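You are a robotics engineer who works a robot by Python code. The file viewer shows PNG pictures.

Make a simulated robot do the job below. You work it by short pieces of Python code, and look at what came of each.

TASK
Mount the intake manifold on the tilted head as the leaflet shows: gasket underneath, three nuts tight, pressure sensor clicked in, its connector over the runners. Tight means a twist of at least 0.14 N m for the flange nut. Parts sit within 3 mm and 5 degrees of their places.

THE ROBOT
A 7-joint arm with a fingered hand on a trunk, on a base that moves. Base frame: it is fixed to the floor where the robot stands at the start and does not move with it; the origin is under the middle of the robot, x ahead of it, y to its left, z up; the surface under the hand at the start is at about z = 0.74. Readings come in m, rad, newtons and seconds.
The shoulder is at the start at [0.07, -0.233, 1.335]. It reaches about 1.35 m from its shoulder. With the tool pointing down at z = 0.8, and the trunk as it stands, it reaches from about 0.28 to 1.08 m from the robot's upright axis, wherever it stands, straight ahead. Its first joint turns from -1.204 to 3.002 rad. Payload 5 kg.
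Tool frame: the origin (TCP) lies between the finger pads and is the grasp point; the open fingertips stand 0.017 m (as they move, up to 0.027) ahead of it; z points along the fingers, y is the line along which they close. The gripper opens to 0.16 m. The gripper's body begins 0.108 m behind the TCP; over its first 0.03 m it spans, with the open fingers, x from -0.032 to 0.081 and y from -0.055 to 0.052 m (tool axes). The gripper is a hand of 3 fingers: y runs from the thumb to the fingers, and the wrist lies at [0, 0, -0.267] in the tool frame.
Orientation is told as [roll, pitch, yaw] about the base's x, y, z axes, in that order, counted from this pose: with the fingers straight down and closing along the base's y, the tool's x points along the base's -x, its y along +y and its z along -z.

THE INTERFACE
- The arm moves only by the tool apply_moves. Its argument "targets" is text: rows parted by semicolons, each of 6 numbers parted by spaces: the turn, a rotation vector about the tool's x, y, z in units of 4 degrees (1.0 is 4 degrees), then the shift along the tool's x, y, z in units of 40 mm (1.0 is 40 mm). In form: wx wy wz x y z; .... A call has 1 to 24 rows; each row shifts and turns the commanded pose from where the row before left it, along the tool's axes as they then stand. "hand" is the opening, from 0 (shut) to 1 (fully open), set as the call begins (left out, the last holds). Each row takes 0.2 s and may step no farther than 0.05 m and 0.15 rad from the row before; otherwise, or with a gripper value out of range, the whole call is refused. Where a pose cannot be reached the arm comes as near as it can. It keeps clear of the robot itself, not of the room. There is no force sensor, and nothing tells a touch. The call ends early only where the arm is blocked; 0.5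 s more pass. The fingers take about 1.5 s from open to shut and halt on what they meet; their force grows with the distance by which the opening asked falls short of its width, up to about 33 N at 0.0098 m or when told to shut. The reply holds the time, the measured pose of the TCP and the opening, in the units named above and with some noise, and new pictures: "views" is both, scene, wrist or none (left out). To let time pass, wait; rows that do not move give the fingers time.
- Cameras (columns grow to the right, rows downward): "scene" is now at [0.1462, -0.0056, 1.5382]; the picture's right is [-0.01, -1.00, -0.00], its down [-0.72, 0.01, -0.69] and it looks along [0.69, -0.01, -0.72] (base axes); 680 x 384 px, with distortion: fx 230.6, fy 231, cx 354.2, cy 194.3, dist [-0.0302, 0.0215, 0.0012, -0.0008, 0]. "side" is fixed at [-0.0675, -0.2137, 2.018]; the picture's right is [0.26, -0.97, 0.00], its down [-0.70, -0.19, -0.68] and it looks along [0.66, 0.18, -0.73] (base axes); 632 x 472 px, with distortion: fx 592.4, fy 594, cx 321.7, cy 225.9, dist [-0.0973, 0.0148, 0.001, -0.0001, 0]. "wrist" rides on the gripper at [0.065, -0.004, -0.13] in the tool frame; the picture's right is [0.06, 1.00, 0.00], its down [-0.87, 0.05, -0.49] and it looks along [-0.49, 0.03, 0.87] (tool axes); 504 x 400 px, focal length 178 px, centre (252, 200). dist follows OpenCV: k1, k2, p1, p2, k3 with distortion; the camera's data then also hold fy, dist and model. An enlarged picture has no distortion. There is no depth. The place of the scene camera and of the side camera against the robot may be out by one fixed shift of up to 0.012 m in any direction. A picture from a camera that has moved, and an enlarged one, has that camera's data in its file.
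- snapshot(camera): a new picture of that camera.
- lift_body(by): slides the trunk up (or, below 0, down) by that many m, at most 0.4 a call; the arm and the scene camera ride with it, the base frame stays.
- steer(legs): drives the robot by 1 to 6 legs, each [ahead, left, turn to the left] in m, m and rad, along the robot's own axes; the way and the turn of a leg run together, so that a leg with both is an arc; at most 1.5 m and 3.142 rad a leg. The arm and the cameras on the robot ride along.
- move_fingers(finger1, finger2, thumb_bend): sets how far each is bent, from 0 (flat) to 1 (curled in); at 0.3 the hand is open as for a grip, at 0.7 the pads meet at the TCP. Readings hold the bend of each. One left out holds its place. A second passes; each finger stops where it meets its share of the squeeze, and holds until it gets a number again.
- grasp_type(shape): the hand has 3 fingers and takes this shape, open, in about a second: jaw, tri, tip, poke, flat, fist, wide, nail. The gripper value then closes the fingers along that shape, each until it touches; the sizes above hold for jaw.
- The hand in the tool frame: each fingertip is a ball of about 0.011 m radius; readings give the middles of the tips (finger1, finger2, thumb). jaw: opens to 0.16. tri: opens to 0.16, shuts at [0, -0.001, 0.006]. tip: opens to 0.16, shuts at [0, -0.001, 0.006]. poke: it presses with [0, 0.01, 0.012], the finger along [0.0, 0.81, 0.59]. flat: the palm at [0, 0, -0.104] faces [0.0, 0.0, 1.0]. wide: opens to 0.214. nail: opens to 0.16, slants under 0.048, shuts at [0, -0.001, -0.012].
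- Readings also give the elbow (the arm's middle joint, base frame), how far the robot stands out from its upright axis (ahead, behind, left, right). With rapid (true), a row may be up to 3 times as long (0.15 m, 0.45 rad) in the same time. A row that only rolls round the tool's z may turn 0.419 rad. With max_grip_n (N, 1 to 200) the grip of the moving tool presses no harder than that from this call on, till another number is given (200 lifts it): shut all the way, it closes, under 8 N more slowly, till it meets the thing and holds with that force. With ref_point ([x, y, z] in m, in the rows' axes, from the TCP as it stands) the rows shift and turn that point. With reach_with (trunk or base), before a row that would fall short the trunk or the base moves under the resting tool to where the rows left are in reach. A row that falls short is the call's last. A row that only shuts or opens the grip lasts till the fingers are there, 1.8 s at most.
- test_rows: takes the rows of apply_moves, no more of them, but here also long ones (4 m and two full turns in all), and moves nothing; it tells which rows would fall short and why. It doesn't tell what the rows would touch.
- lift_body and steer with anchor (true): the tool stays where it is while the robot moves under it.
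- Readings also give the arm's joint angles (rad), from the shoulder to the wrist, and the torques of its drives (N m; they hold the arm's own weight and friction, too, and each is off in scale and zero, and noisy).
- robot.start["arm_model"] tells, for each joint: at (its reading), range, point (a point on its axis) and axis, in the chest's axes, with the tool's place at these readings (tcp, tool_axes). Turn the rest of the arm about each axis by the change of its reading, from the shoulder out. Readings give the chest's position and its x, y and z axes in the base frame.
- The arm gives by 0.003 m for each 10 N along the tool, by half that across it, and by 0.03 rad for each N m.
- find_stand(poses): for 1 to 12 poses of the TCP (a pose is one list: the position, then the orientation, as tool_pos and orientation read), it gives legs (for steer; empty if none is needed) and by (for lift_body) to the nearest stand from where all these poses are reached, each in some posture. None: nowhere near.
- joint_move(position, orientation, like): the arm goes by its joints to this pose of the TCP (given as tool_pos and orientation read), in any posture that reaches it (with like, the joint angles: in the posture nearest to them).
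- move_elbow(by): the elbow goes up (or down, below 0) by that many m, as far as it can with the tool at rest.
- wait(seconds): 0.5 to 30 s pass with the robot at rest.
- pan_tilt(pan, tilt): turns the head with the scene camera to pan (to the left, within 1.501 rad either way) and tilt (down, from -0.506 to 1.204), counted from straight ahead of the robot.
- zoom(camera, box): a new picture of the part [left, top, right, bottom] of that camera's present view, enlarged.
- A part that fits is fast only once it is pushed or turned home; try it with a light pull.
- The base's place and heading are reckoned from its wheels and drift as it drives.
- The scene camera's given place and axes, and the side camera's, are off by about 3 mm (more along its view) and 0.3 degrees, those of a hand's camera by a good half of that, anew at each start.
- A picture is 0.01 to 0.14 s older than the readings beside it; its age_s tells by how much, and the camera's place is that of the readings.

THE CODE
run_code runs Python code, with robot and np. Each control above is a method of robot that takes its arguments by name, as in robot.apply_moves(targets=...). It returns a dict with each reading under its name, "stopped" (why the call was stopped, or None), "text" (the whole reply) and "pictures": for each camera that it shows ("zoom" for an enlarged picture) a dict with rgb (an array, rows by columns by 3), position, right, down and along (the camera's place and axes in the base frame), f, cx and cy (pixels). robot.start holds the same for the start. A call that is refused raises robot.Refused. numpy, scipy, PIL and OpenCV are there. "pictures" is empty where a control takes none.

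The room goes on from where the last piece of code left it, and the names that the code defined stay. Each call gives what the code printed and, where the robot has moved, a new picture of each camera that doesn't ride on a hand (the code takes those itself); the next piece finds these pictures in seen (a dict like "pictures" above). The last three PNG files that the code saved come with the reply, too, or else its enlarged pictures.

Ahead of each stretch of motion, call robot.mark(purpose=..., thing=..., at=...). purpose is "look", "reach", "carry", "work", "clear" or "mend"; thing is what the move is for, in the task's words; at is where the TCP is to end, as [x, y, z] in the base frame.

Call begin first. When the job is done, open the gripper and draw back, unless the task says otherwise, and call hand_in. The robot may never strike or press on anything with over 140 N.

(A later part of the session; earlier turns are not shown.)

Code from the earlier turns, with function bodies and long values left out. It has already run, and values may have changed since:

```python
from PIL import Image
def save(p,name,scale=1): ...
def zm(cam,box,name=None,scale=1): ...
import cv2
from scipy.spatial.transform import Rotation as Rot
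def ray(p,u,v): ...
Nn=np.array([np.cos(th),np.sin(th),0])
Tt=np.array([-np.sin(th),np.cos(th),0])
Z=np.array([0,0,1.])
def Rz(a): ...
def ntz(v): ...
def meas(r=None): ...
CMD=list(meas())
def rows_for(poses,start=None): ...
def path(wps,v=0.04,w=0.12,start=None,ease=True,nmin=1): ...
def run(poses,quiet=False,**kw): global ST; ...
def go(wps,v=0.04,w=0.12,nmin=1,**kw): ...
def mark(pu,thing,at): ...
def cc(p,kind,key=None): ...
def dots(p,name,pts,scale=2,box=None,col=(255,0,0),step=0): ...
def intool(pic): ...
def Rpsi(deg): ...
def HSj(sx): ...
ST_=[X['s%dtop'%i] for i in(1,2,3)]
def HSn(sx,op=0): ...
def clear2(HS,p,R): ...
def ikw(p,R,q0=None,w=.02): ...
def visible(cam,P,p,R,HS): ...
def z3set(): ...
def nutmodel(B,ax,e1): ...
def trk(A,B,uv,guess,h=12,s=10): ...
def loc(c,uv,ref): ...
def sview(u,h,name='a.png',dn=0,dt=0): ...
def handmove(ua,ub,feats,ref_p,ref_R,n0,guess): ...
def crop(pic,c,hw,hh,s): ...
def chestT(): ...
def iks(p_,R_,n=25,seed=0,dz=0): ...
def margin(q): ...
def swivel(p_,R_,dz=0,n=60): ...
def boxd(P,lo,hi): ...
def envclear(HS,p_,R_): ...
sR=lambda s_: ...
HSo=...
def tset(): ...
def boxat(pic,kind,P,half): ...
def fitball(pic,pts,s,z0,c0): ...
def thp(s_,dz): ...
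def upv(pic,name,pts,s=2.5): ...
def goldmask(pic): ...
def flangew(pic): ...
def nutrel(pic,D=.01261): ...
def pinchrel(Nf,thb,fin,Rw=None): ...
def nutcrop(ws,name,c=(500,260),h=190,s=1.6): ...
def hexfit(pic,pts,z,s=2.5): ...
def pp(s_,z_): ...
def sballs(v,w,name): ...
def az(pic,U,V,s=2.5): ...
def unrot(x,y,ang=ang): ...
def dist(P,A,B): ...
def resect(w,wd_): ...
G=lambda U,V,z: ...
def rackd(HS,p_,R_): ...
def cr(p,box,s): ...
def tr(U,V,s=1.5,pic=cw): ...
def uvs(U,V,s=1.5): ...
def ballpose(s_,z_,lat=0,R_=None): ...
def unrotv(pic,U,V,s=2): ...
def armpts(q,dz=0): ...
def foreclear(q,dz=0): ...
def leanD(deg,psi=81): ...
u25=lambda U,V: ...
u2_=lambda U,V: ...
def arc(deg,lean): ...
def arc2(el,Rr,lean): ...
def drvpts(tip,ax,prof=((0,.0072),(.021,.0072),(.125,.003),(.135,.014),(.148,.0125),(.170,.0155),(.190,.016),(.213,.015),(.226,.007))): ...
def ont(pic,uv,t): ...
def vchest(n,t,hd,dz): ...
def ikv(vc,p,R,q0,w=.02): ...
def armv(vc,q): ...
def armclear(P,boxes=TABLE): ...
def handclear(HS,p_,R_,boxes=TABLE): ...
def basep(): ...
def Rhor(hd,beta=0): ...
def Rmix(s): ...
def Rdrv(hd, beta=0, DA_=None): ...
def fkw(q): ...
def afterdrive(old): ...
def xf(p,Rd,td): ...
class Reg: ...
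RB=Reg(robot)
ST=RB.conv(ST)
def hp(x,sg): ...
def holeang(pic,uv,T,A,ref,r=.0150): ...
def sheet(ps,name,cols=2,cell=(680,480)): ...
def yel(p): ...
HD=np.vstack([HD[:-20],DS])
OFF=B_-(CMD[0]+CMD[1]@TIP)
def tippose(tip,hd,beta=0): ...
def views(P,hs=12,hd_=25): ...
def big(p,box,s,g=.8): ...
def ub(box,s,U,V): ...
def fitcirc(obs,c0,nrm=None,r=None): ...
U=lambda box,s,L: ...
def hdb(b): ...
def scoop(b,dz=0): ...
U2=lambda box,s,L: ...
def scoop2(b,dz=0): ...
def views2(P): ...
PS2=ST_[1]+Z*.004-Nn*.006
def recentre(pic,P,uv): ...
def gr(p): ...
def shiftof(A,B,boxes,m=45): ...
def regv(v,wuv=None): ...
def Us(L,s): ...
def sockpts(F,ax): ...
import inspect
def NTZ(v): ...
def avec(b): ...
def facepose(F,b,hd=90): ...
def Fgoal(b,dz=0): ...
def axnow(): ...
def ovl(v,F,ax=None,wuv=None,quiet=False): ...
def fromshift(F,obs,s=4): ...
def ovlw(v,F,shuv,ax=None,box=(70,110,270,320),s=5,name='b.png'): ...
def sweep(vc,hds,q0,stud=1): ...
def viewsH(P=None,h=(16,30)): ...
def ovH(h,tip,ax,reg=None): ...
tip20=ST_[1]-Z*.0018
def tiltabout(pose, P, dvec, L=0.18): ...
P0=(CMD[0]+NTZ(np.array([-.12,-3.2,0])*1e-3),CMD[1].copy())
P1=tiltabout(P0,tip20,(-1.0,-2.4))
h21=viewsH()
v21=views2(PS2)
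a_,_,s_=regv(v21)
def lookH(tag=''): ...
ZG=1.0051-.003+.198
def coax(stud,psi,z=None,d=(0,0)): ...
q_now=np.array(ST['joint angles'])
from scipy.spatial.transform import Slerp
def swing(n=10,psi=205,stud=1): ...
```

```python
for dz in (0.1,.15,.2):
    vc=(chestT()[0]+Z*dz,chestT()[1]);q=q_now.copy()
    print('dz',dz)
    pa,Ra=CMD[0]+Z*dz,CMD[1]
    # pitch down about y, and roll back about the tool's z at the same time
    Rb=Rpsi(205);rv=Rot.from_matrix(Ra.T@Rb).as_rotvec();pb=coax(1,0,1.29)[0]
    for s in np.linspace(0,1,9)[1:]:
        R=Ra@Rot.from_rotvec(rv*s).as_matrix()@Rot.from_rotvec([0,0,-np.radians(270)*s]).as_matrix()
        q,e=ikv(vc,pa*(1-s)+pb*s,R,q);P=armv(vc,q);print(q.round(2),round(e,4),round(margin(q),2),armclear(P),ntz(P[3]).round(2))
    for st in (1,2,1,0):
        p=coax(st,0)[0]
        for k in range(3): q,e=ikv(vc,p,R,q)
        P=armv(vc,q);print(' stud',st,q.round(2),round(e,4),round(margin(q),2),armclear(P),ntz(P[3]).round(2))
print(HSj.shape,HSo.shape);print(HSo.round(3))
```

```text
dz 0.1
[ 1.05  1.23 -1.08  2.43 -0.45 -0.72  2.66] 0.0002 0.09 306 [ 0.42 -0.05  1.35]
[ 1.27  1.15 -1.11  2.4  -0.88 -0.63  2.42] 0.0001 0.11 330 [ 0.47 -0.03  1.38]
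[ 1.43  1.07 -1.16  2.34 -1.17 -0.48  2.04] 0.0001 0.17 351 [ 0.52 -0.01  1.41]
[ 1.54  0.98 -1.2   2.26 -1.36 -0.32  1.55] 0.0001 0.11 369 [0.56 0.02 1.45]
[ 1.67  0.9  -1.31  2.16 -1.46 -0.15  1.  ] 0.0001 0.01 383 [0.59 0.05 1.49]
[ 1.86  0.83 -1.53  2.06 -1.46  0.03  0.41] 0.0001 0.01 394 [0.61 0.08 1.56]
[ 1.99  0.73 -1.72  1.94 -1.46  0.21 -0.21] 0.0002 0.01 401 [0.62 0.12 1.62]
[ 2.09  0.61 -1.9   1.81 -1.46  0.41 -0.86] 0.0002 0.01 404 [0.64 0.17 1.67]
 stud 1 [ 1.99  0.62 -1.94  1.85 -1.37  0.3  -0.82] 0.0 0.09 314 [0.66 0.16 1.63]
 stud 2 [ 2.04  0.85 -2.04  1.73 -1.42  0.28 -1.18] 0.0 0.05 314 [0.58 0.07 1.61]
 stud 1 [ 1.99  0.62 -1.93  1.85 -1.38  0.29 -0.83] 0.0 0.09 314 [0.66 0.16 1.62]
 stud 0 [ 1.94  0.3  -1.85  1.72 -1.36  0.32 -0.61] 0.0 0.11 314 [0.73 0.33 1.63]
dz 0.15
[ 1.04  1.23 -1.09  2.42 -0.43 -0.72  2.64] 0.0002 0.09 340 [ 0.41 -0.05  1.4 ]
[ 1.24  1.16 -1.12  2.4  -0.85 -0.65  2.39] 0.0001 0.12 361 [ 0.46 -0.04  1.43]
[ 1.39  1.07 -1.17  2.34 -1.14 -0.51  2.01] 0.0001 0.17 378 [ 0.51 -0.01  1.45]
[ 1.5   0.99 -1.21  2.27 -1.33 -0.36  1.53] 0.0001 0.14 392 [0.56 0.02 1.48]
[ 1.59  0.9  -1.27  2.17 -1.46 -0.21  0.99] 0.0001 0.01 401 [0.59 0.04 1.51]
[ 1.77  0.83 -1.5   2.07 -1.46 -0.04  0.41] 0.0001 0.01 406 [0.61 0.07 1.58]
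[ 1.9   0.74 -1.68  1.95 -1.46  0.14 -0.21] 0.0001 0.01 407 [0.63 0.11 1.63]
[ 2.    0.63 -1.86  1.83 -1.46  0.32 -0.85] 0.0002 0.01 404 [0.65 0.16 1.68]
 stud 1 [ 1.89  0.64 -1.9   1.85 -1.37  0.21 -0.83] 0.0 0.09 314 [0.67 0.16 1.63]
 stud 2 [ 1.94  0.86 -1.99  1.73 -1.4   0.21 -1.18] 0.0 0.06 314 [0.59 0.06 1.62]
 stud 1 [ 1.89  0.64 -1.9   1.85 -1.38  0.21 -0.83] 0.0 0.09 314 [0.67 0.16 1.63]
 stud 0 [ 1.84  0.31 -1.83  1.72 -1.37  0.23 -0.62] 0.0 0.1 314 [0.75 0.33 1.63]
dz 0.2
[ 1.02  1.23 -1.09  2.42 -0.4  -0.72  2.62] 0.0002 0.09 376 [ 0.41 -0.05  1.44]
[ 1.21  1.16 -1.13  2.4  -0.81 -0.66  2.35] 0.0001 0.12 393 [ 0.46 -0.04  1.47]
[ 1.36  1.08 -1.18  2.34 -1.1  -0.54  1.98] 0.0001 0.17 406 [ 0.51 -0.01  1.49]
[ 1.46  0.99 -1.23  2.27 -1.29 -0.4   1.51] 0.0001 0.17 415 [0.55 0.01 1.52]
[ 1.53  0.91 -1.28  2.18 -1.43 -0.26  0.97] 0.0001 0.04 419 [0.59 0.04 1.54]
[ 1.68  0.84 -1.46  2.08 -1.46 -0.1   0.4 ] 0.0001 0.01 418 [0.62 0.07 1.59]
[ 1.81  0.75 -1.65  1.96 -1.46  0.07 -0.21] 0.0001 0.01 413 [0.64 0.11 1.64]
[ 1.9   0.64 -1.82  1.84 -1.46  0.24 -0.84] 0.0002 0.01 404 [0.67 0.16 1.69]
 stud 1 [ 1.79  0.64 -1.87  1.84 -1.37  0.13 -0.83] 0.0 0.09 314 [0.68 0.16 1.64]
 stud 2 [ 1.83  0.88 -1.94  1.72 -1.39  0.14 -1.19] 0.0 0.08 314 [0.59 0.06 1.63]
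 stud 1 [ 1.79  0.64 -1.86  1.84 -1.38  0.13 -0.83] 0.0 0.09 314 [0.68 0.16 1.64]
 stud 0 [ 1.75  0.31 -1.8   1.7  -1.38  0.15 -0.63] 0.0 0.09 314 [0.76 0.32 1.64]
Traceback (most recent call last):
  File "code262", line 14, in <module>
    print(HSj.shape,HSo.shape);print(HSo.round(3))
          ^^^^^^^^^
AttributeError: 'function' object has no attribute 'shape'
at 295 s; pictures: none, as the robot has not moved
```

```python
def HSw(w):
    H=HD[:-20].copy();d=(w-.031)/2;fi=np.arange(len(H))<69
    k=np.clip((H[:,2]+.105)/.111,0,1);H[fi,1]+=np.sign(H[fi,1])*d*k[fi];H[fi,2]+=(k*min(.010,d*.3))[fi];return H
def drvclear(H,p,R,tip,ax):
    c=p+H[:,:3]@R.T;s=np.clip((c-tip)@ax,.135,.216);return round(((np.linalg.norm(c-tip-s[:,None]*ax,axis=1)-H[:,3]).min()-.0175)*1e3,1)
axS=Z+NTZ(np.array([.2,-2.9,0])/215);axS/=np.linalg.norm(axS);tipS=ST_[1]-Z*.003
Ra=CMD[1].copy();pa=CMD[0].copy()
def swingpath(roll,zs,back,n=14):
    Rb=Rpsi(205);rv=Rot.from_matrix(Ra.T@Rb).as_rotvec();out=[]
    pb=tipS+axS*.198-OFF
    for s in np.linspace(0,1,n+1)[1:]:
        R=Ra@Rot.from_rotvec(rv*s).as_matrix()@Rot.from_rotvec([0,0,-np.radians(roll)*s]).as_matrix()
        out.append((pa*(1-s)+pb*s+Z*zs*np.sin(np.pi*s)-Ra[:,2]*back*np.sin(np.pi*s),R))
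    return out
print(ntz(pa),ntz(tipS+axS*.198-OFF))
for w,roll,zs,back in [(.09,110,.0,0),(.09,110,.02,.0),(.09,110,.03,.015),(.11,110,.02,.0),(.09,130,.02,0)]:
    q=q_now.copy();H=HSw(w);o=[];m=[]
    for p,R in swingpath(roll,zs,back):
        q,e=ikw(p,R,q);o.append(drvclear(H,p+OFF,R,tipS,axS));m.append((round(e,3),round(q[6],2)))
    print(w,roll,zs,back,o,'\n   ',m,q.round(2),min(handclear(H,p,R) for p,R in swingpath(roll,zs,back)))
```

```text
[0.8871 0.5038 1.1864] [0.896  0.5145 1.2041]
0.09 110 0.0 0 [np.float64(21.1), np.float64(19.8), np.float64(17.9), np.float64(16.0), np.float64(14.4), np.float64(13.8), np.float64(14.3), np.float64(16.0), np.float64(18.4), np.float64(21.1), np.float64(23.7), np.float64(25.8), np.float64(27.2), np.float64(27.9)] 
    [(np.float64(0.0), np.float64(2.94)), (np.float64(0.011), np.float64(2.99)), (np.float64(0.078), np.float64(2.99)), (np.float64(0.129), np.float64(2.99)), (np.float64(0.125), np.float64(2.99)), (np.float64(0.058), np.float64(2.99)), (np.float64(0.0), np.float64(2.95)), (np.float64(0.0), np.float64(2.84)), (np.float64(0.0), np.float64(2.72)), (np.float64(0.0), np.float64(2.58)), (np.float64(0.0), np.float64(2.43)), (np.float64(0.0), np.float64(2.27)), (np.float64(0.0), np.float64(2.1)), (np.float64(0.0), np.float64(1.92))] [ 2.12  0.61 -1.92  1.81 -1.46  0.43  1.92] 45
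0.09 110 0.02 0.0 [np.float64(21.1), np.float64(19.9), np.float64(18.1), np.float64(16.1), np.float64(14.6), np.float64(13.9), np.float64(14.4), np.float64(16.0), np.float64(18.4), np.float64(21.1), np.float64(23.7), np.float64(25.8), np.float64(27.2), np.float64(27.9)] 
    [(np.float64(0.0), np.float64(2.96)), (np.float64(0.024), np.float64(2.99)), (np.float64(0.123), np.float64(2.99)), (np.float64(0.177), np.float64(2.99)), (np.float64(0.17), np.float64(2.99)), (np.float64(0.094), np.float64(2.99)), (np.float64(0.0), np.float64(2.96)), (np.float64(0.0), np.float64(2.85)), (np.float64(0.0), np.float64(2.72)), (np.float64(0.0), np.float64(2.58)), (np.float64(0.0), np.float64(2.43)), (np.float64(0.0), np.float64(2.27)), (np.float64(0.0), np.float64(2.1)), (np.float64(0.0), np.float64(1.92))] [ 2.12  0.61 -1.92  1.81 -1.46  0.43  1.92] 60
0.09 110 0.03 0.015 [np.float64(21.3), np.float64(20.8), np.float64(20.5), np.float64(20.8), np.float64(21.3), np.float64(20.2), np.float64(18.7), np.float64(17.1), np.float64(16.0), np.float64(16.4), np.float64(19.0), np.float64(22.8), np.float64(26.0), np.float64(27.9)] 
    [(np.float64(0.0), np.float64(2.96)), (np.float64(0.054), np.float64(2.99)), (np.float64(0.165), np.float64(2.99)), (np.float64(0.224), np.float64(2.99)), (np.float64(0.216), np.float64(2.99)), (np.float64(0.136), np.float64(2.99)), (np.float64(0.0), np.float64(2.98)), (np.float64(0.0), np.float64(2.87)), (np.float64(0.0), np.float64(2.73)), (np.float64(0.0), np.float64(2.59)), (np.float64(0.0), np.float64(2.44)), (np.float64(0.0), np.float64(2.27)), (np.float64(0.0), np.float64(2.1)), (np.float64(0.0), np.float64(1.92))] [ 2.12  0.61 -1.92  1.81 -1.46  0.43  1.92] 66
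0.11 110 0.02 0.0 [np.float64(30.9), np.float64(29.3), np.float64(27.0), np.float64(24.6), np.float64(22.6), np.float64(21.7), np.float64(22.1), np.float64(23.9), np.float64(26.6), np.float64(29.8), np.float64(32.8), np.float64(35.2), np.float64(36.9), np.float64(37.8)] 
    [(np.float64(0.0), np.float64(2.96)), (np.float64(0.024), np.float64(2.99)), (np.float64(0.123), np.float64(2.99)), (np.float64(0.177), np.float64(2.99)), (np.float64(0.17), np.float64(2.99)), (np.float64(0.094), np.float64(2.99)), (np.float64(0.0), np.float64(2.96)), (np.float64(0.0), np.float64(2.85)), (np.float64(0.0), np.float64(2.72)), (np.float64(0.0), np.float64(2.58)), (np.float64(0.0), np.float64(2.43)), (np.float64(0.0), np.float64(2.27)), (np.float64(0.0), np.float64(2.1)), (np.float64(0.0), np.float64(1.92))] [ 2.12  0.61 -1.92  1.81 -1.46  0.43  1.92] 58
0.09 130 0.02 0 [np.float64(20.9), np.float64(19.1), np.float64(16.5), np.float64(13.8), np.float64(11.9), np.float64(11.3), np.float64(12.5), np.float64(15.0), np.float64(18.2), np.float64(21.5), np.float64(24.3), np.float64(26.3), np.float64(27.5), np.float64(27.9)] 
    [(np.float64(0.0), np.float64(2.93)), (np.float64(0.008), np.float64(2.99)), (np.float64(0.043), np.float64(2.99)), (np.float64(0.057), np.float64(2.99)), (np.float64(0.0), np.float64(2.99)), (np.float64(0.0), np.float64(2.9)), (np.float64(0.0), np.float64(2.79)), (np.float64(0.0), np.float64(2.65)), (np.float64(0.0), np.float64(2.5)), (np.float64(0.0), np.float64(2.33)), (np.float64(0.0), np.float64(2.15)), (np.float64(0.0), np.float64(1.97)), (np.float64(0.0), np.float64(1.78)), (np.float64(0.0), np.float64(1.57))] [ 2.12  0.61 -1.92  1.81 -1.46  0.43  1.57] 57
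at 295 s; pictures: none, as the robot has not moved
```

```python
Rb=Rpsi(205);rvP=Rot.from_matrix(Ra.T@Rb).as_rotvec();pbS=tipS+axS*.198-OFF
def swing2(yaw,roll,a,b,zs,n=16):
    out=[]
    for s in np.linspace(0,1,n+1)[1:]:
        f=1-(1-s)**a;g=s**b
        R=Rz(np.radians(yaw)*f)@Ra@Rot.from_rotvec(rvP*g).as_matrix()@Rot.from_rotvec([0,0,-np.radians(roll)*f]).as_matrix()
        out.append((pa*(1-g)+pbS*g+Z*zs*np.sin(np.pi*s),R))
    return out
H=HSw(.11)
for yaw,roll,a,b in [(0,110,1.6,1.3),(0,110,2,1.5),(30,80,1.6,1.3),(30,80,2,1.5),(60,50,1.6,1.3),(60,50,2,1.5),(40,70,2,1.2),(80,30,2,1.5),(100,0,2,1.5)]:
    q=q_now.copy();o=[];Q=[];E=[];P=swing2(yaw,roll,a,b,.015)
    for p,R in P:
        q,e=ikw(p,R,q);o.append(drvclear(H,p+OFF,R,tipS,axS));Q.append(q);E.append(e)
    Q=np.array(Q);tot=sum(Rot.from_matrix(A[1].T@B[1]).magnitude() for A,B in zip([(pa,Ra)]+P[:-1],P))
    print(yaw,roll,a,b,'clr',min(o),'e',round(max(E),4),'q7max',Q[:,6].max().round(2),'q4max',Q[:,3].max().round(2),'q5min',Q[:,4].min().round(2),'tot',round(tot,2),'dq',np.abs(np.diff(Q,axis=0)).max().round(2),min(handclear(H,p,R) for p,R in P))
```

```text
0 110 1.6 1.3 clr 9.9 e 0.0001 q7max 2.75 q4max 2.43 q5min -1.46 tot 2.5 dq 0.21 41
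0 110 2 1.5 clr 2.4 e 0.0001 q7max 2.67 q4max 2.43 q5min -1.46 tot 2.62 dq 0.2 33
30 80 1.6 1.3 clr 20.9 e 0.0001 q7max 2.81 q4max 2.41 q5min -1.46 tot 2.32 dq 0.19 55
30 80 2 1.5 clr 15.9 e 0.0001 q7max 2.75 q4max 2.41 q5min -1.46 tot 2.4 dq 0.2 49
60 50 1.6 1.3 clr 29.3 e 0.0001 q7max 2.87 q4max 2.4 q5min -1.46 tot 2.27 dq 0.19 60
60 50 2 1.5 clr 26.4 e 0.0001 q7max 2.82 q4max 2.39 q5min -1.46 tot 2.34 dq 0.19 62
40 70 2 1.2 clr 23.3 e 0.0001 q7max 2.82 q4max 2.4 q5min -1.46 tot 2.32 dq 0.18 58
80 30 2 1.5 clr 28.4 e 0.0001 q7max 2.87 q4max 2.37 q5min -1.46 tot 2.4 dq 0.23 59
100 0 2 1.5 clr 30.4 e 0.0001 q7max 2.96 q4max 2.35 q5min -1.46 tot 2.47 dq 0.29 55
at 295 s; pictures: none, as the robot has not moved
```

```python
SW=swing2(50,60,2,1.4,.015,16)
PW=path(SW,v=.03,w=.112);print(len(PW))
print(min(drvclear(H,p+OFF,R,tipS,axS) for p,R in PW))
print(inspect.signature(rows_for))
rr=np.array(rows_for(PW));print(rr.round(2)[:4])
tx=';'.join(' '.join('%.4f'%x for x in r) for r in rr)
print(RB.test_rows(targets=tx)['text'])
```

```text
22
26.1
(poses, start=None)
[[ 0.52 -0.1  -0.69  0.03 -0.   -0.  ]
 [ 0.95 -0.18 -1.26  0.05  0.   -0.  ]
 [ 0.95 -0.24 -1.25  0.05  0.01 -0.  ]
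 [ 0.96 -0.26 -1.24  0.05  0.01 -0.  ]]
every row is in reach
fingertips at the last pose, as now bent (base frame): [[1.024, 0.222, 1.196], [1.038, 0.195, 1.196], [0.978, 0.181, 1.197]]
at 295 s; pictures: scene, side
```

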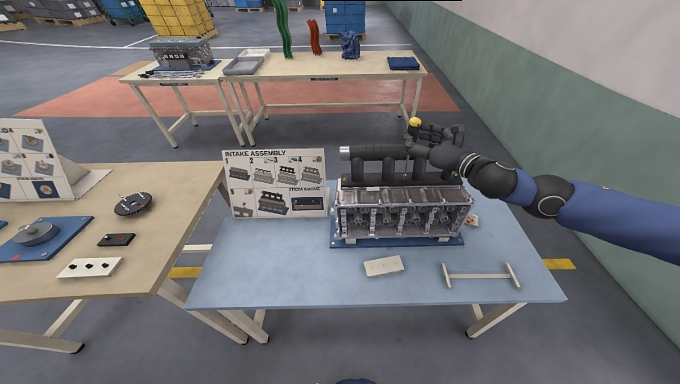

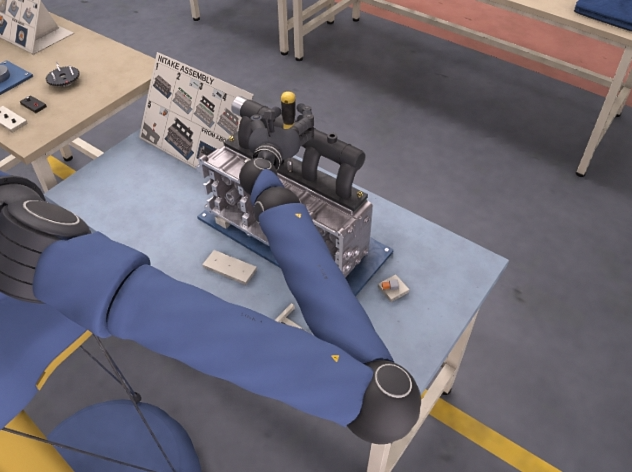

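```python
mark('reach','nut driver handle, in line from above',pbS)
r=run([tuple(CMD)]+PW,hand=.115/.16)
h23=viewsH();ovH(h23,tip20,Z);w23=zm('wrist',(152,100,352,300));save(w23,'b.png',2);Image.open('a.png').save('a.png')
```

```text
t 300.8 stopped None ntz [0.8947 0.5146 1.2009] err mm [-1.23  0.12 -3.17] rot mrad [ 0.7 -4.9 10.1] w 0.1146
  q [2.122, 0.618, -1.89, 1.833, -1.47, 0.421, 1.934] tq [44.14, -7.23, 21.86, -1.48, 0.17, -0.62, 0.48] 
  tips [[0.016, 0.067, 0.0062], [-0.0153, 0.0689, 0.0072], [0.0, -0.0686, 0.0047]] bend [0.41, 0.41, 0.42]
at 301 s; pictures: scene, side, t1.png, b.png, a.png
```

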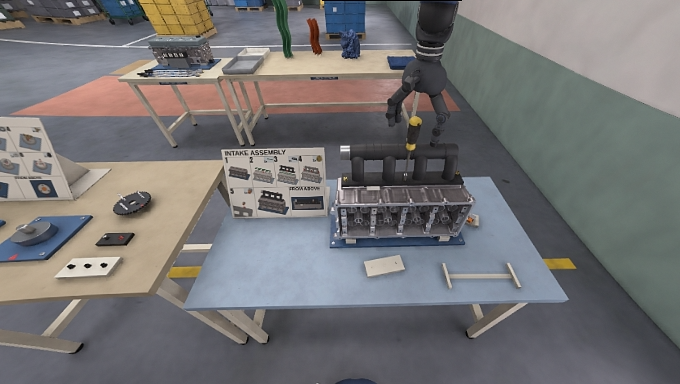

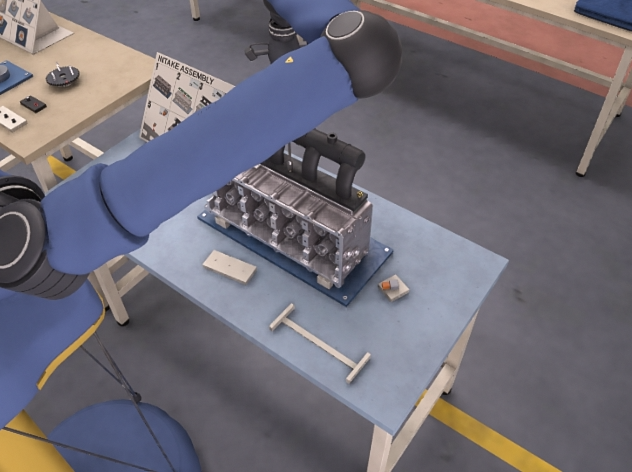

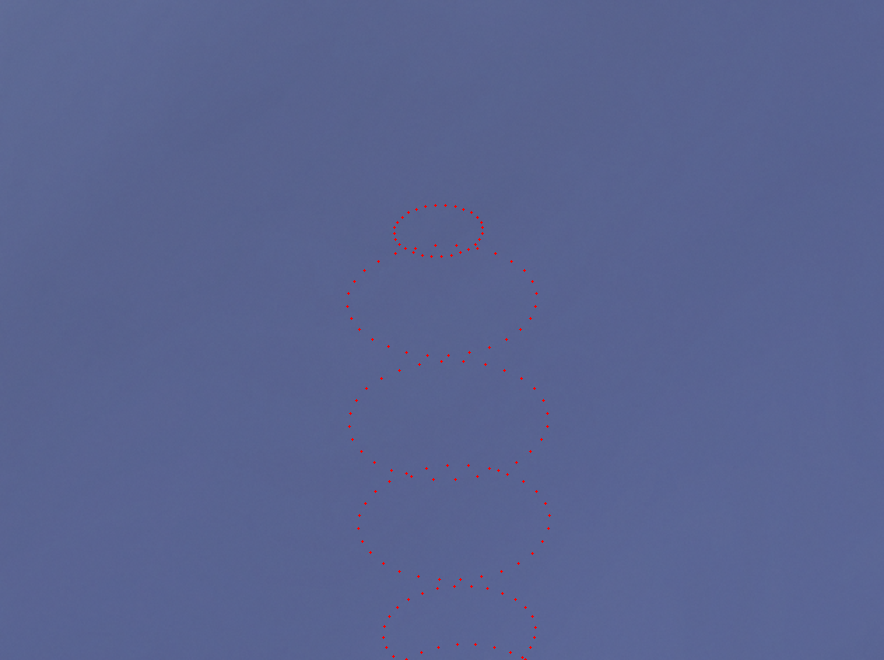

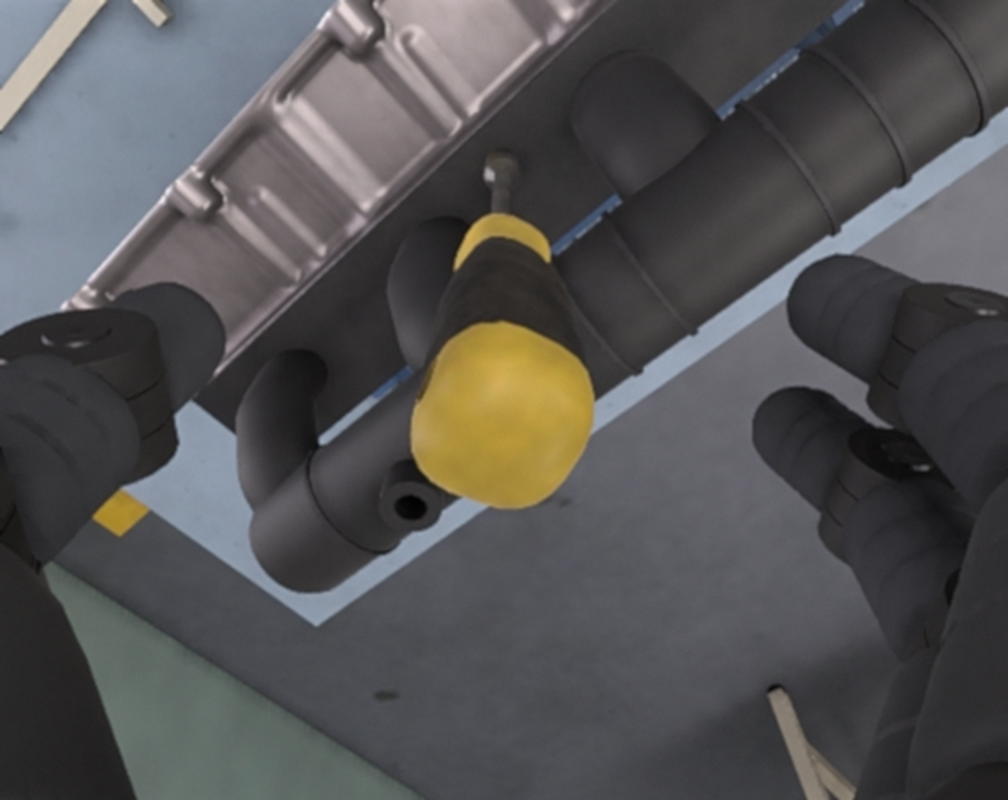

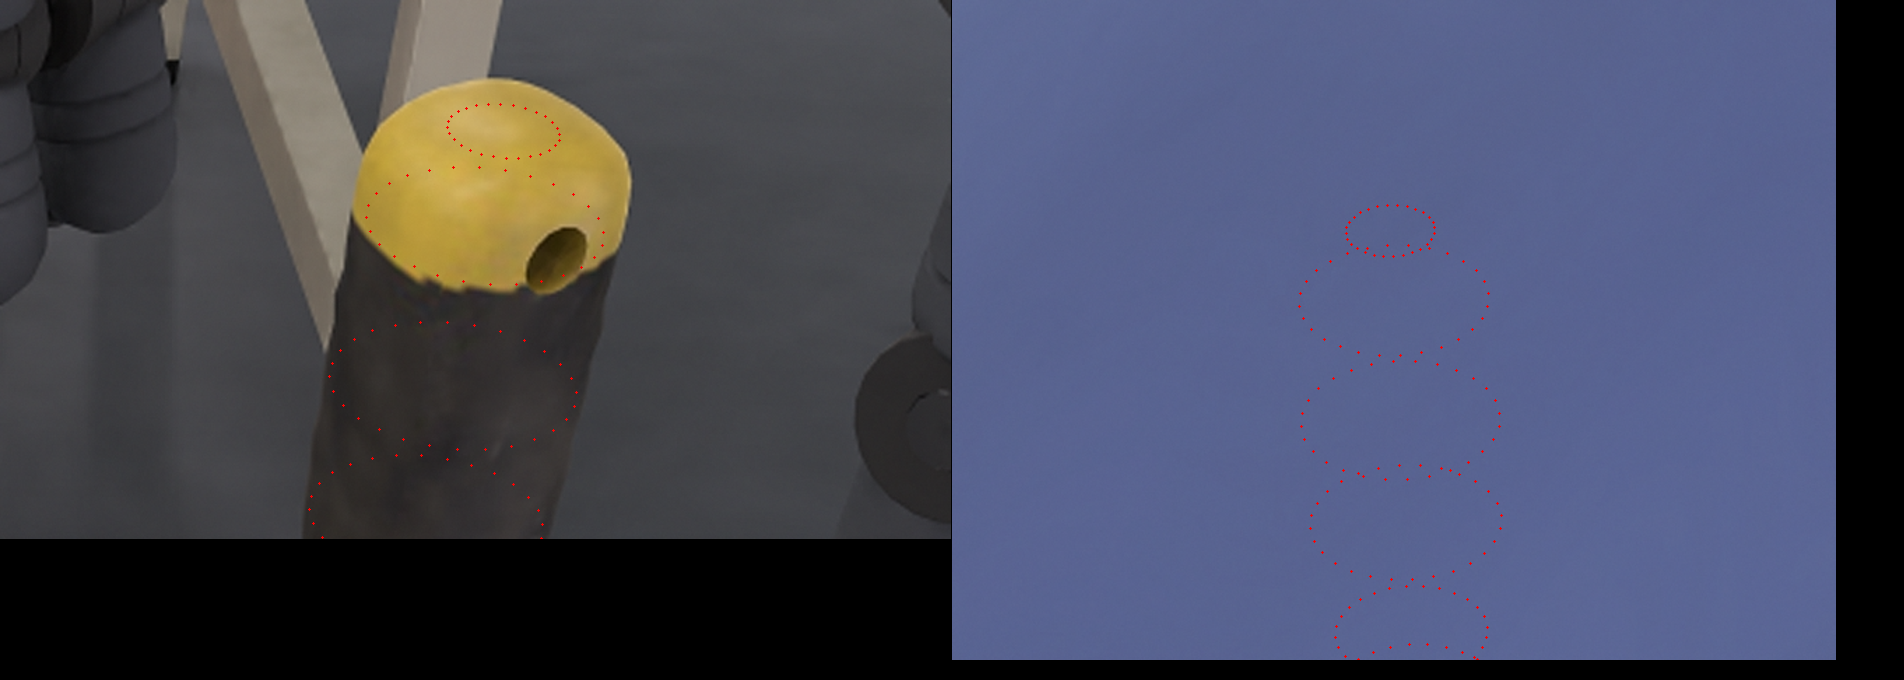

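```python
def ycap(w):
    # outline of the yellow cap in a wrist picture -> centre of the largest yellow blob
    hsv=cv2.cvtColor(w['rgb'],cv2.COLOR_RGB2HSV);m=((hsv[...,0]>14)&(hsv[...,0]<36)&(hsv[...,1]>90)&(hsv[...,2]>85)).astype('uint8')
    n,lab,st,ce=cv2.connectedComponentsWithStats(m);o=np.argsort(-st[1:,4])+1
    return [(st[i],ce[i],lab==i) for i in o[:2]]
BH=(222,130,282,240)
def handleview():
    w=zm('wrist',BH);c=cc(w,'wrist');return w,c
w24,c24=handleview()
p,R=meas()
dots(c24,'a.png',drvpts(p+R[:,2]*.198,-R[:,2]),2)
print([ (b[0],b[1].round(1)) for b in ycap(w24)], w24['rgb'].shape)
```

```text
[(array([  167,   183,   168,   170, 21754], dtype=int32), array([250.2, 268.6])), (array([ 207,   85,   87,   51, 1755], dtype=int32), array([250.4, 104.6]))] (400, 504, 3)
at 301 s; pictures: a.png
```

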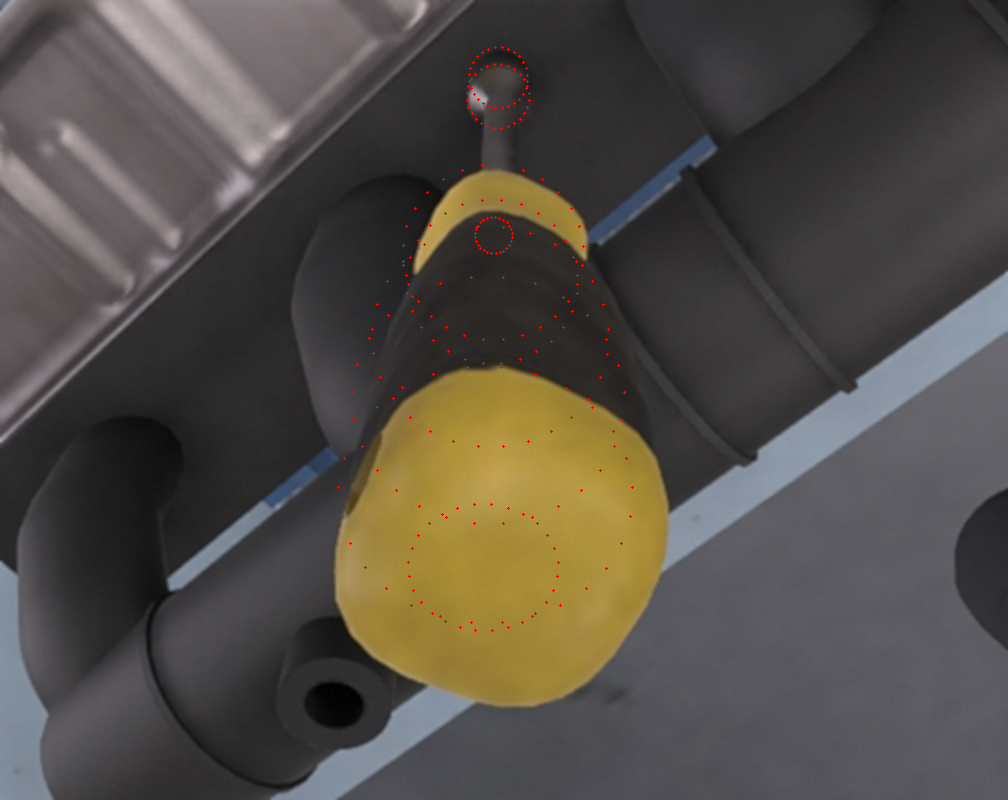

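```python
def rollposes(ang,step=.415,lead=0,dp=None):
    n=int(np.ceil(abs(ang)/step-1e-9));p0,R0_=CMD[0].copy(),CMD[1].copy()
    if dp is not None: p0=p0+dp
    return [(p0,R0_)]*lead+[(p0,R0_@Rot.from_rotvec([0,0,ang*(i+1)/n]).as_matrix()) for i in range(n)]
def q7(): return ST['joint angles'][6]
mark('reach','nut driver handle, hand wound back for a full stroke',CMD[0])
r=run(rollposes(-2.85-q7()),hand=.062/.16)
w25,c25=handleview()
p,R=meas()
dots(c25,'a.png',drvpts(p+R[:,2]*.198,-R[:,2]),2)
print([ (b[0],b[1].round(1)) for b in ycap(w25)])
```

```text
t 304.0 stopped None ntz [0.8935 0.5169 1.2025] err mm [-2.46  2.35 -1.57] rot mrad [-0.   0.   7.2] w 0.0627
  q [2.41, 0.473, -2.351, 1.876, -1.044, 0.593, -2.745] tq [40.61, -6.55, 18.67, -4.31, 0.06, -0.45, 0.49] 
  tips [[0.0151, 0.0417, 0.0058], [-0.015, 0.0423, 0.0057], [0.0003, -0.0435, 0.0053]] bend [0.55, 0.55, 0.54]
[(array([  174,   180,   172,   164, 21442], dtype=int32), array([258.9, 264. ])), (array([ 214,   85,   89,   49, 1774], dtype=int32), array([258.8, 105.3]))]
at 304 s; pictures: scene, side, a.png
```

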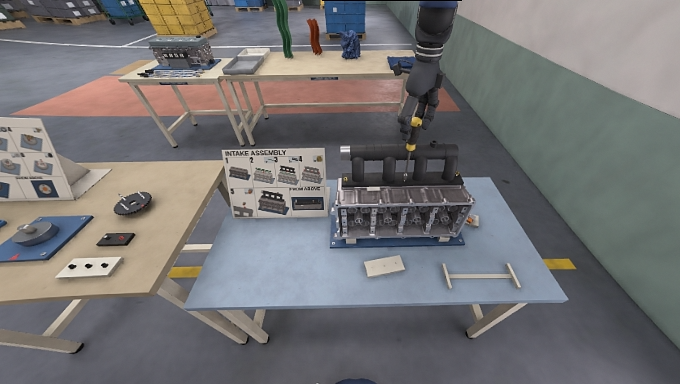

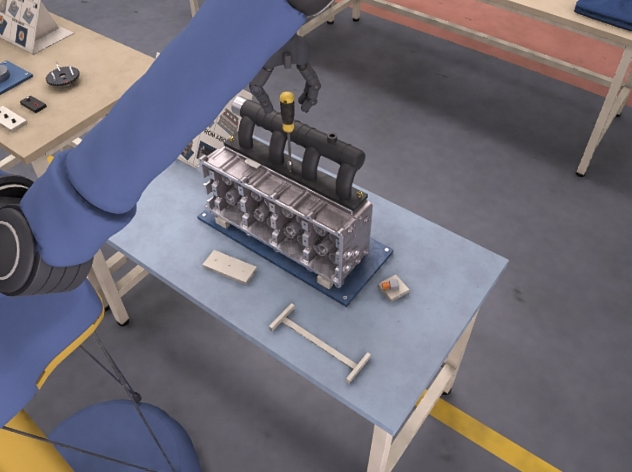

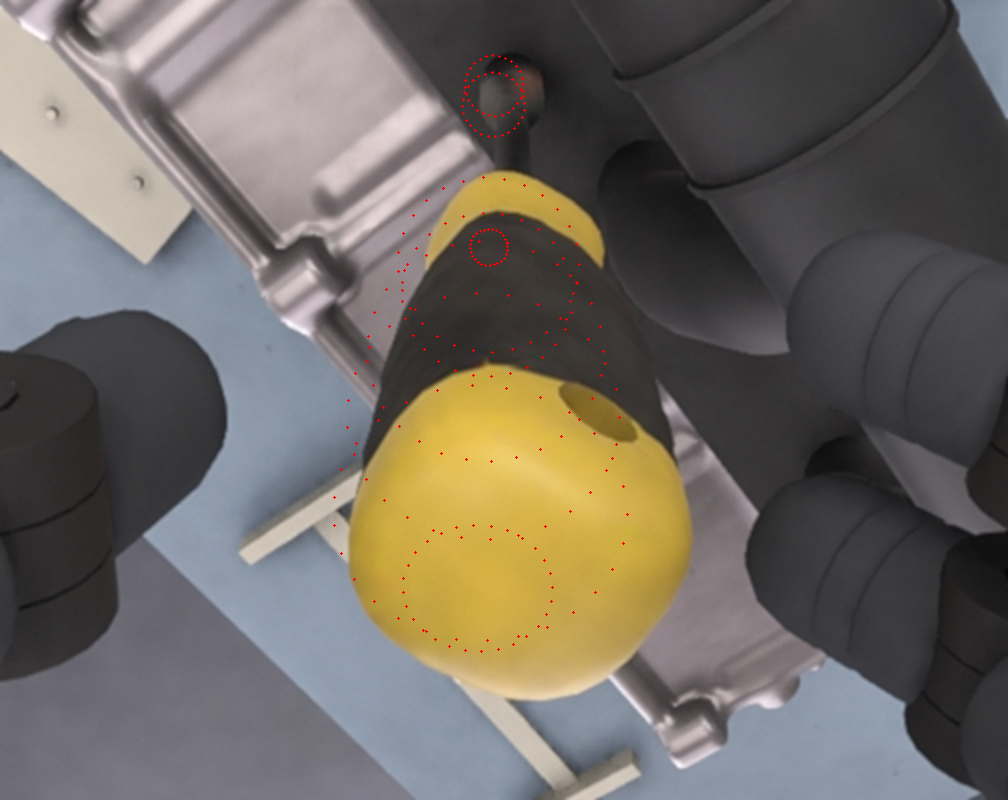

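```python
def capxy(w,zc=-.0215):
    b=ycap(w)[0];m=b[2].astype('uint8');cs,_=cv2.findContours(m,cv2.RETR_EXTERNAL,cv2.CHAIN_APPROX_NONE);h=cv2.convexHull(np.vstack(cs));M=cv2.moments(h);u,v=M['m10']/M['m00'],M['m01']/M['m00']
    o,d=ray(intool(w),u,v);return ((o+d*((zc-o[2])/d[2]))[:2]*1e3).round(2),round(M['m00'])
print(capxy(w24),capxy(w25))
for w,n in ((w24,'a.png'),(w25,'b.png')):
    xy=capxy(w)[0]*1e-3
    dots(intool(w),n,drvpts(np.r_[xy,.198],np.array([0,0,-1.]),((0,.0072),(.021,.0072),(.135,.014),(.190,.016),(.222,.0155)))+[np.array([0,0,z]) for z in (-.0215,.006,.177)],2)
```

```text
(array([0.73, 0.05]), 21763) (array([1.86, 1.69]), 21424)
at 304 s; pictures: a.png, b.png
```

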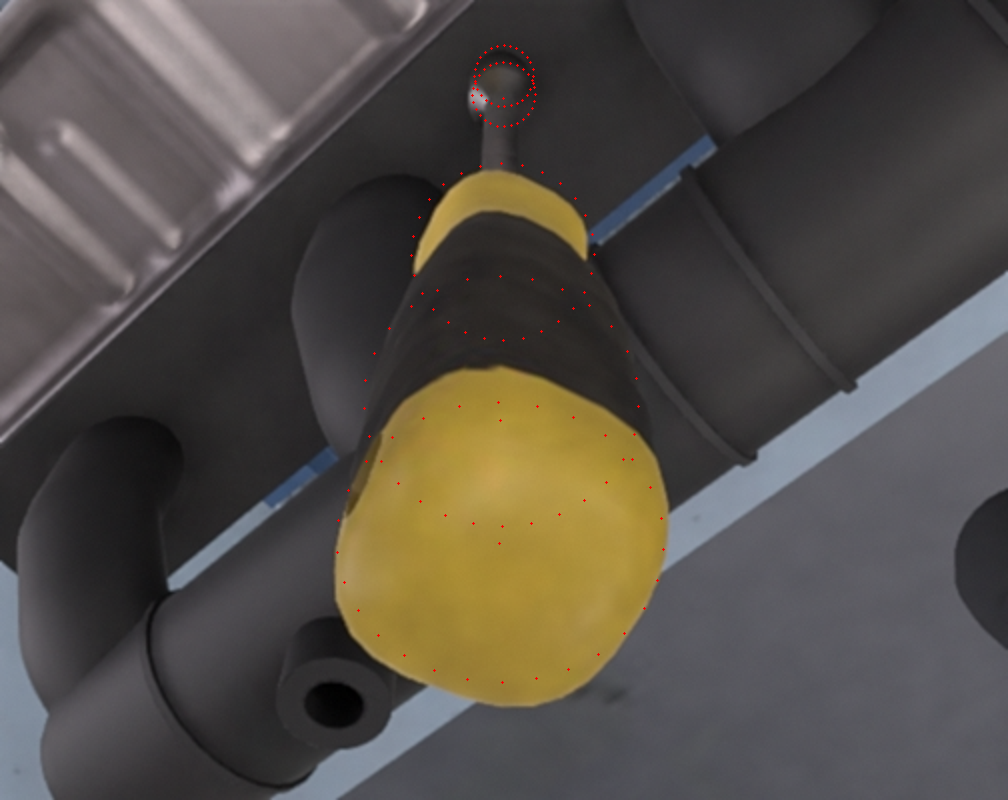

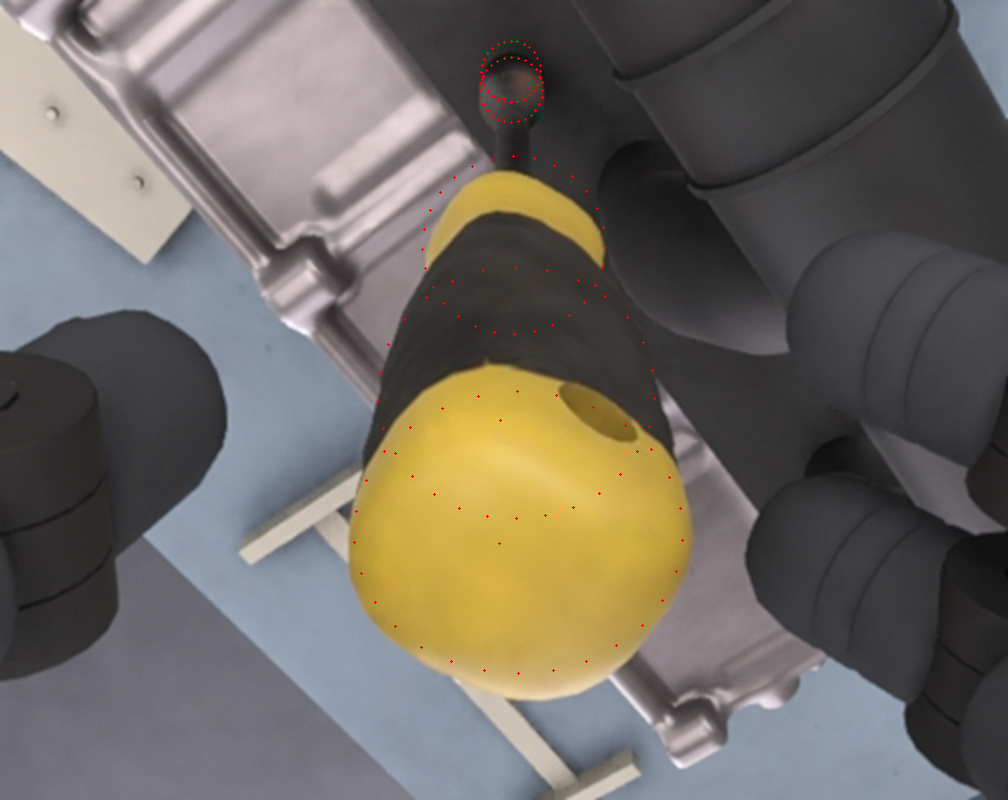

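```python
mark('work','run the middle flange nut down with the nut driver',CMD[0])
p1=CMD[0]+CMD[1]@np.array([-.0003,.0013,0])
r=run([(p1,CMD[1].copy())]*3,hand=0,max_grip_n=10)
w26,c26=handleview();print(capxy(w26));save(w26,'a.png',2)
v26=views2(PS2)
def studviews(v,name='c.png'):
    A=big(v[0],(240,100,440,320),4);B=big(v[2],(220,160,450,360),4);sheet([A,B],name,2,(920,880))
studviews(v26)
```

```text
t 305.1 stopped None ntz [0.8965 0.5163 1.203 ] err mm [-0.22  2.81 -1.07] rot mrad [ 1.5 -1.3  2.2] w 0.0359
  q [2.4, 0.483, -2.33, 1.869, -1.07, 0.59, -2.751] tq [41.68, -6.52, 18.97, -4.55, 0.36, -0.64, 0.47] 
  tips [[0.0154, 0.0292, 0.0069], [-0.0144, 0.0295, 0.0059], [0.0001, -0.0291, 0.0053]] bend [0.61, 0.61, 0.61]
(array([ 2.05, -0.17]), 21238)
at 305 s; pictures: scene, side, a.png, c.png
```

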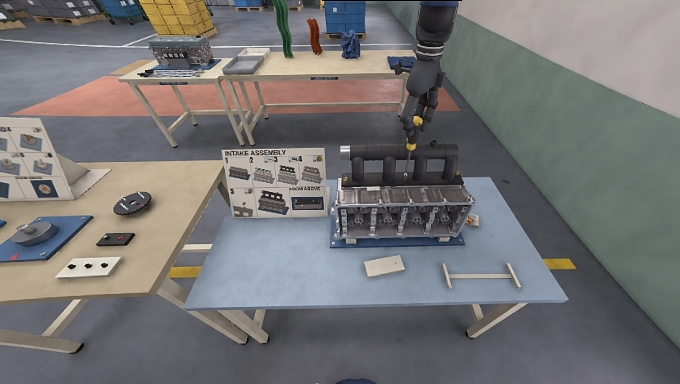

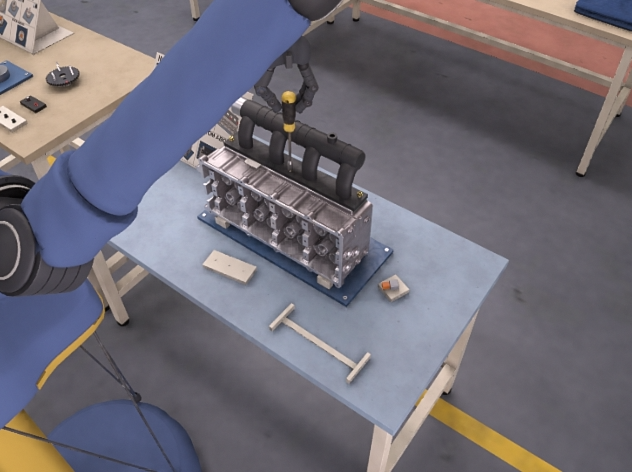

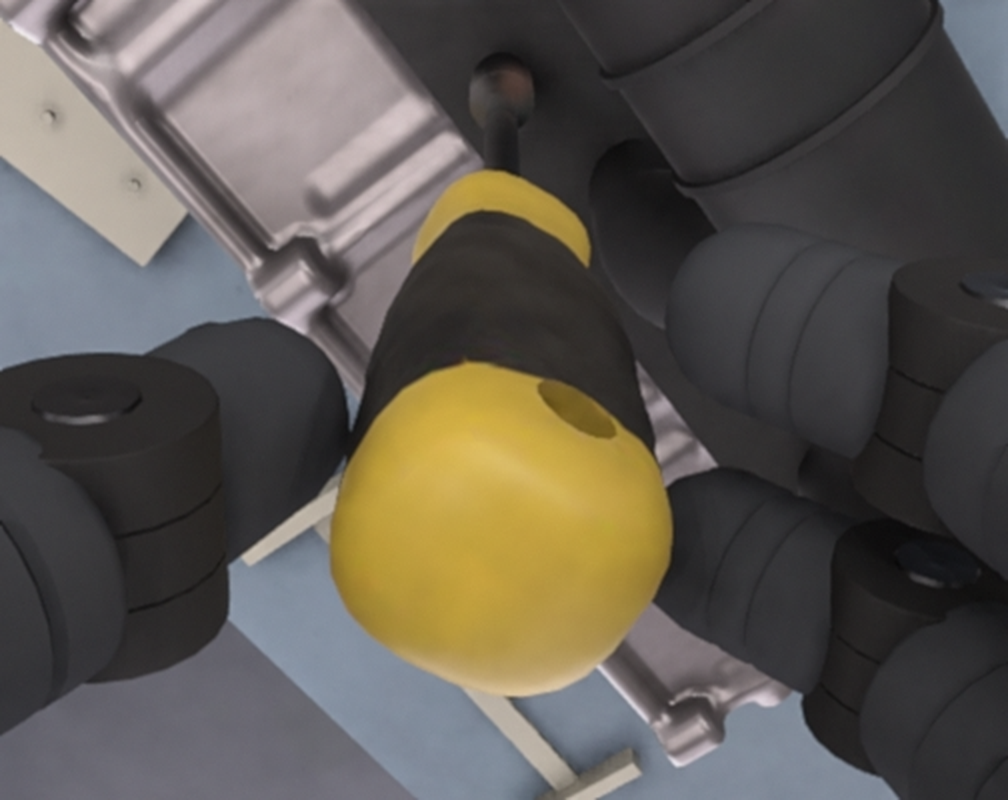

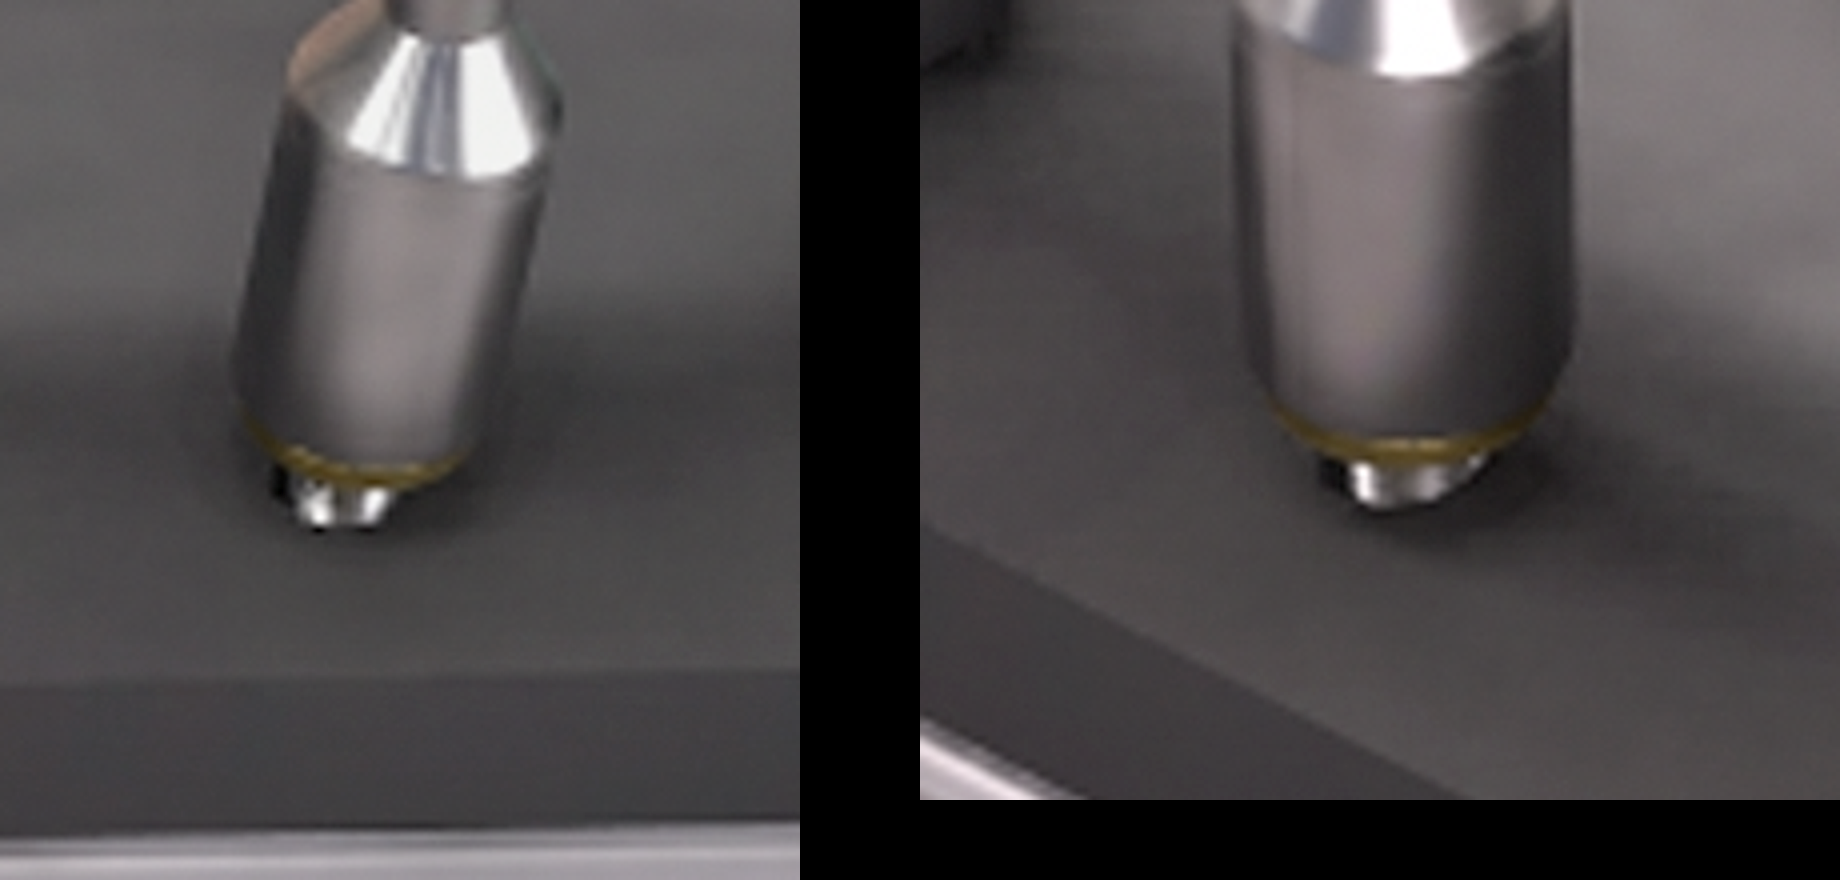

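```python
r=run([tuple(CMD)],hand=0,max_grip_n=10)
w27,_=handleview();print(capxy(w27))
if ST['width']<.0335:
    r=run(rollposes(2.85-q7()))
w28,_=handleview();print(capxy(w28));sheet([w27,w28],'a.png',2,(504,400))
v28=views2(PS2);studviews(v28)
```

```text
t 306.2 stopped None ntz [0.8966 0.5161 1.2026] err mm [-0.16  2.62 -1.47] rot mrad [ 1.5 -1.3  2.2] w 0.0249
  q [2.4, 0.483, -2.332, 1.869, -1.068, 0.59, -2.751] tq [42.38, -8.25, 19.43, -4.78, 0.26, -0.51, 0.37] 
  tips [[0.0151, 0.0225, 0.0064], [-0.015, 0.0244, 0.0056], [-0.0005, -0.0224, 0.0049]] bend [0.64, 0.63, 0.64]
(array([1.87, 3.64]), 21342)
t 310.0 stopped None ntz [0.8954 0.5169 1.2017] err mm [-1.38  3.49 -2.37] rot mrad [-3.1 -4.9  5.1] w 0.0223
  q [2.178, 0.595, -1.979, 1.838, -1.4, 0.454, 2.77] tq [42.05, -7.5, 22.49, -1.93, 0.38, -0.55, 0.29] 
  tips [[0.015, 0.0202, 0.0066], [-0.0148, 0.0229, 0.007], [-0.0005, -0.0224, 0.0049]] bend [0.65, 0.64, 0.64]
(array([1.75, 3.6 ]), 21646)
at 310 s; pictures: scene, side, a.png, c.png
```

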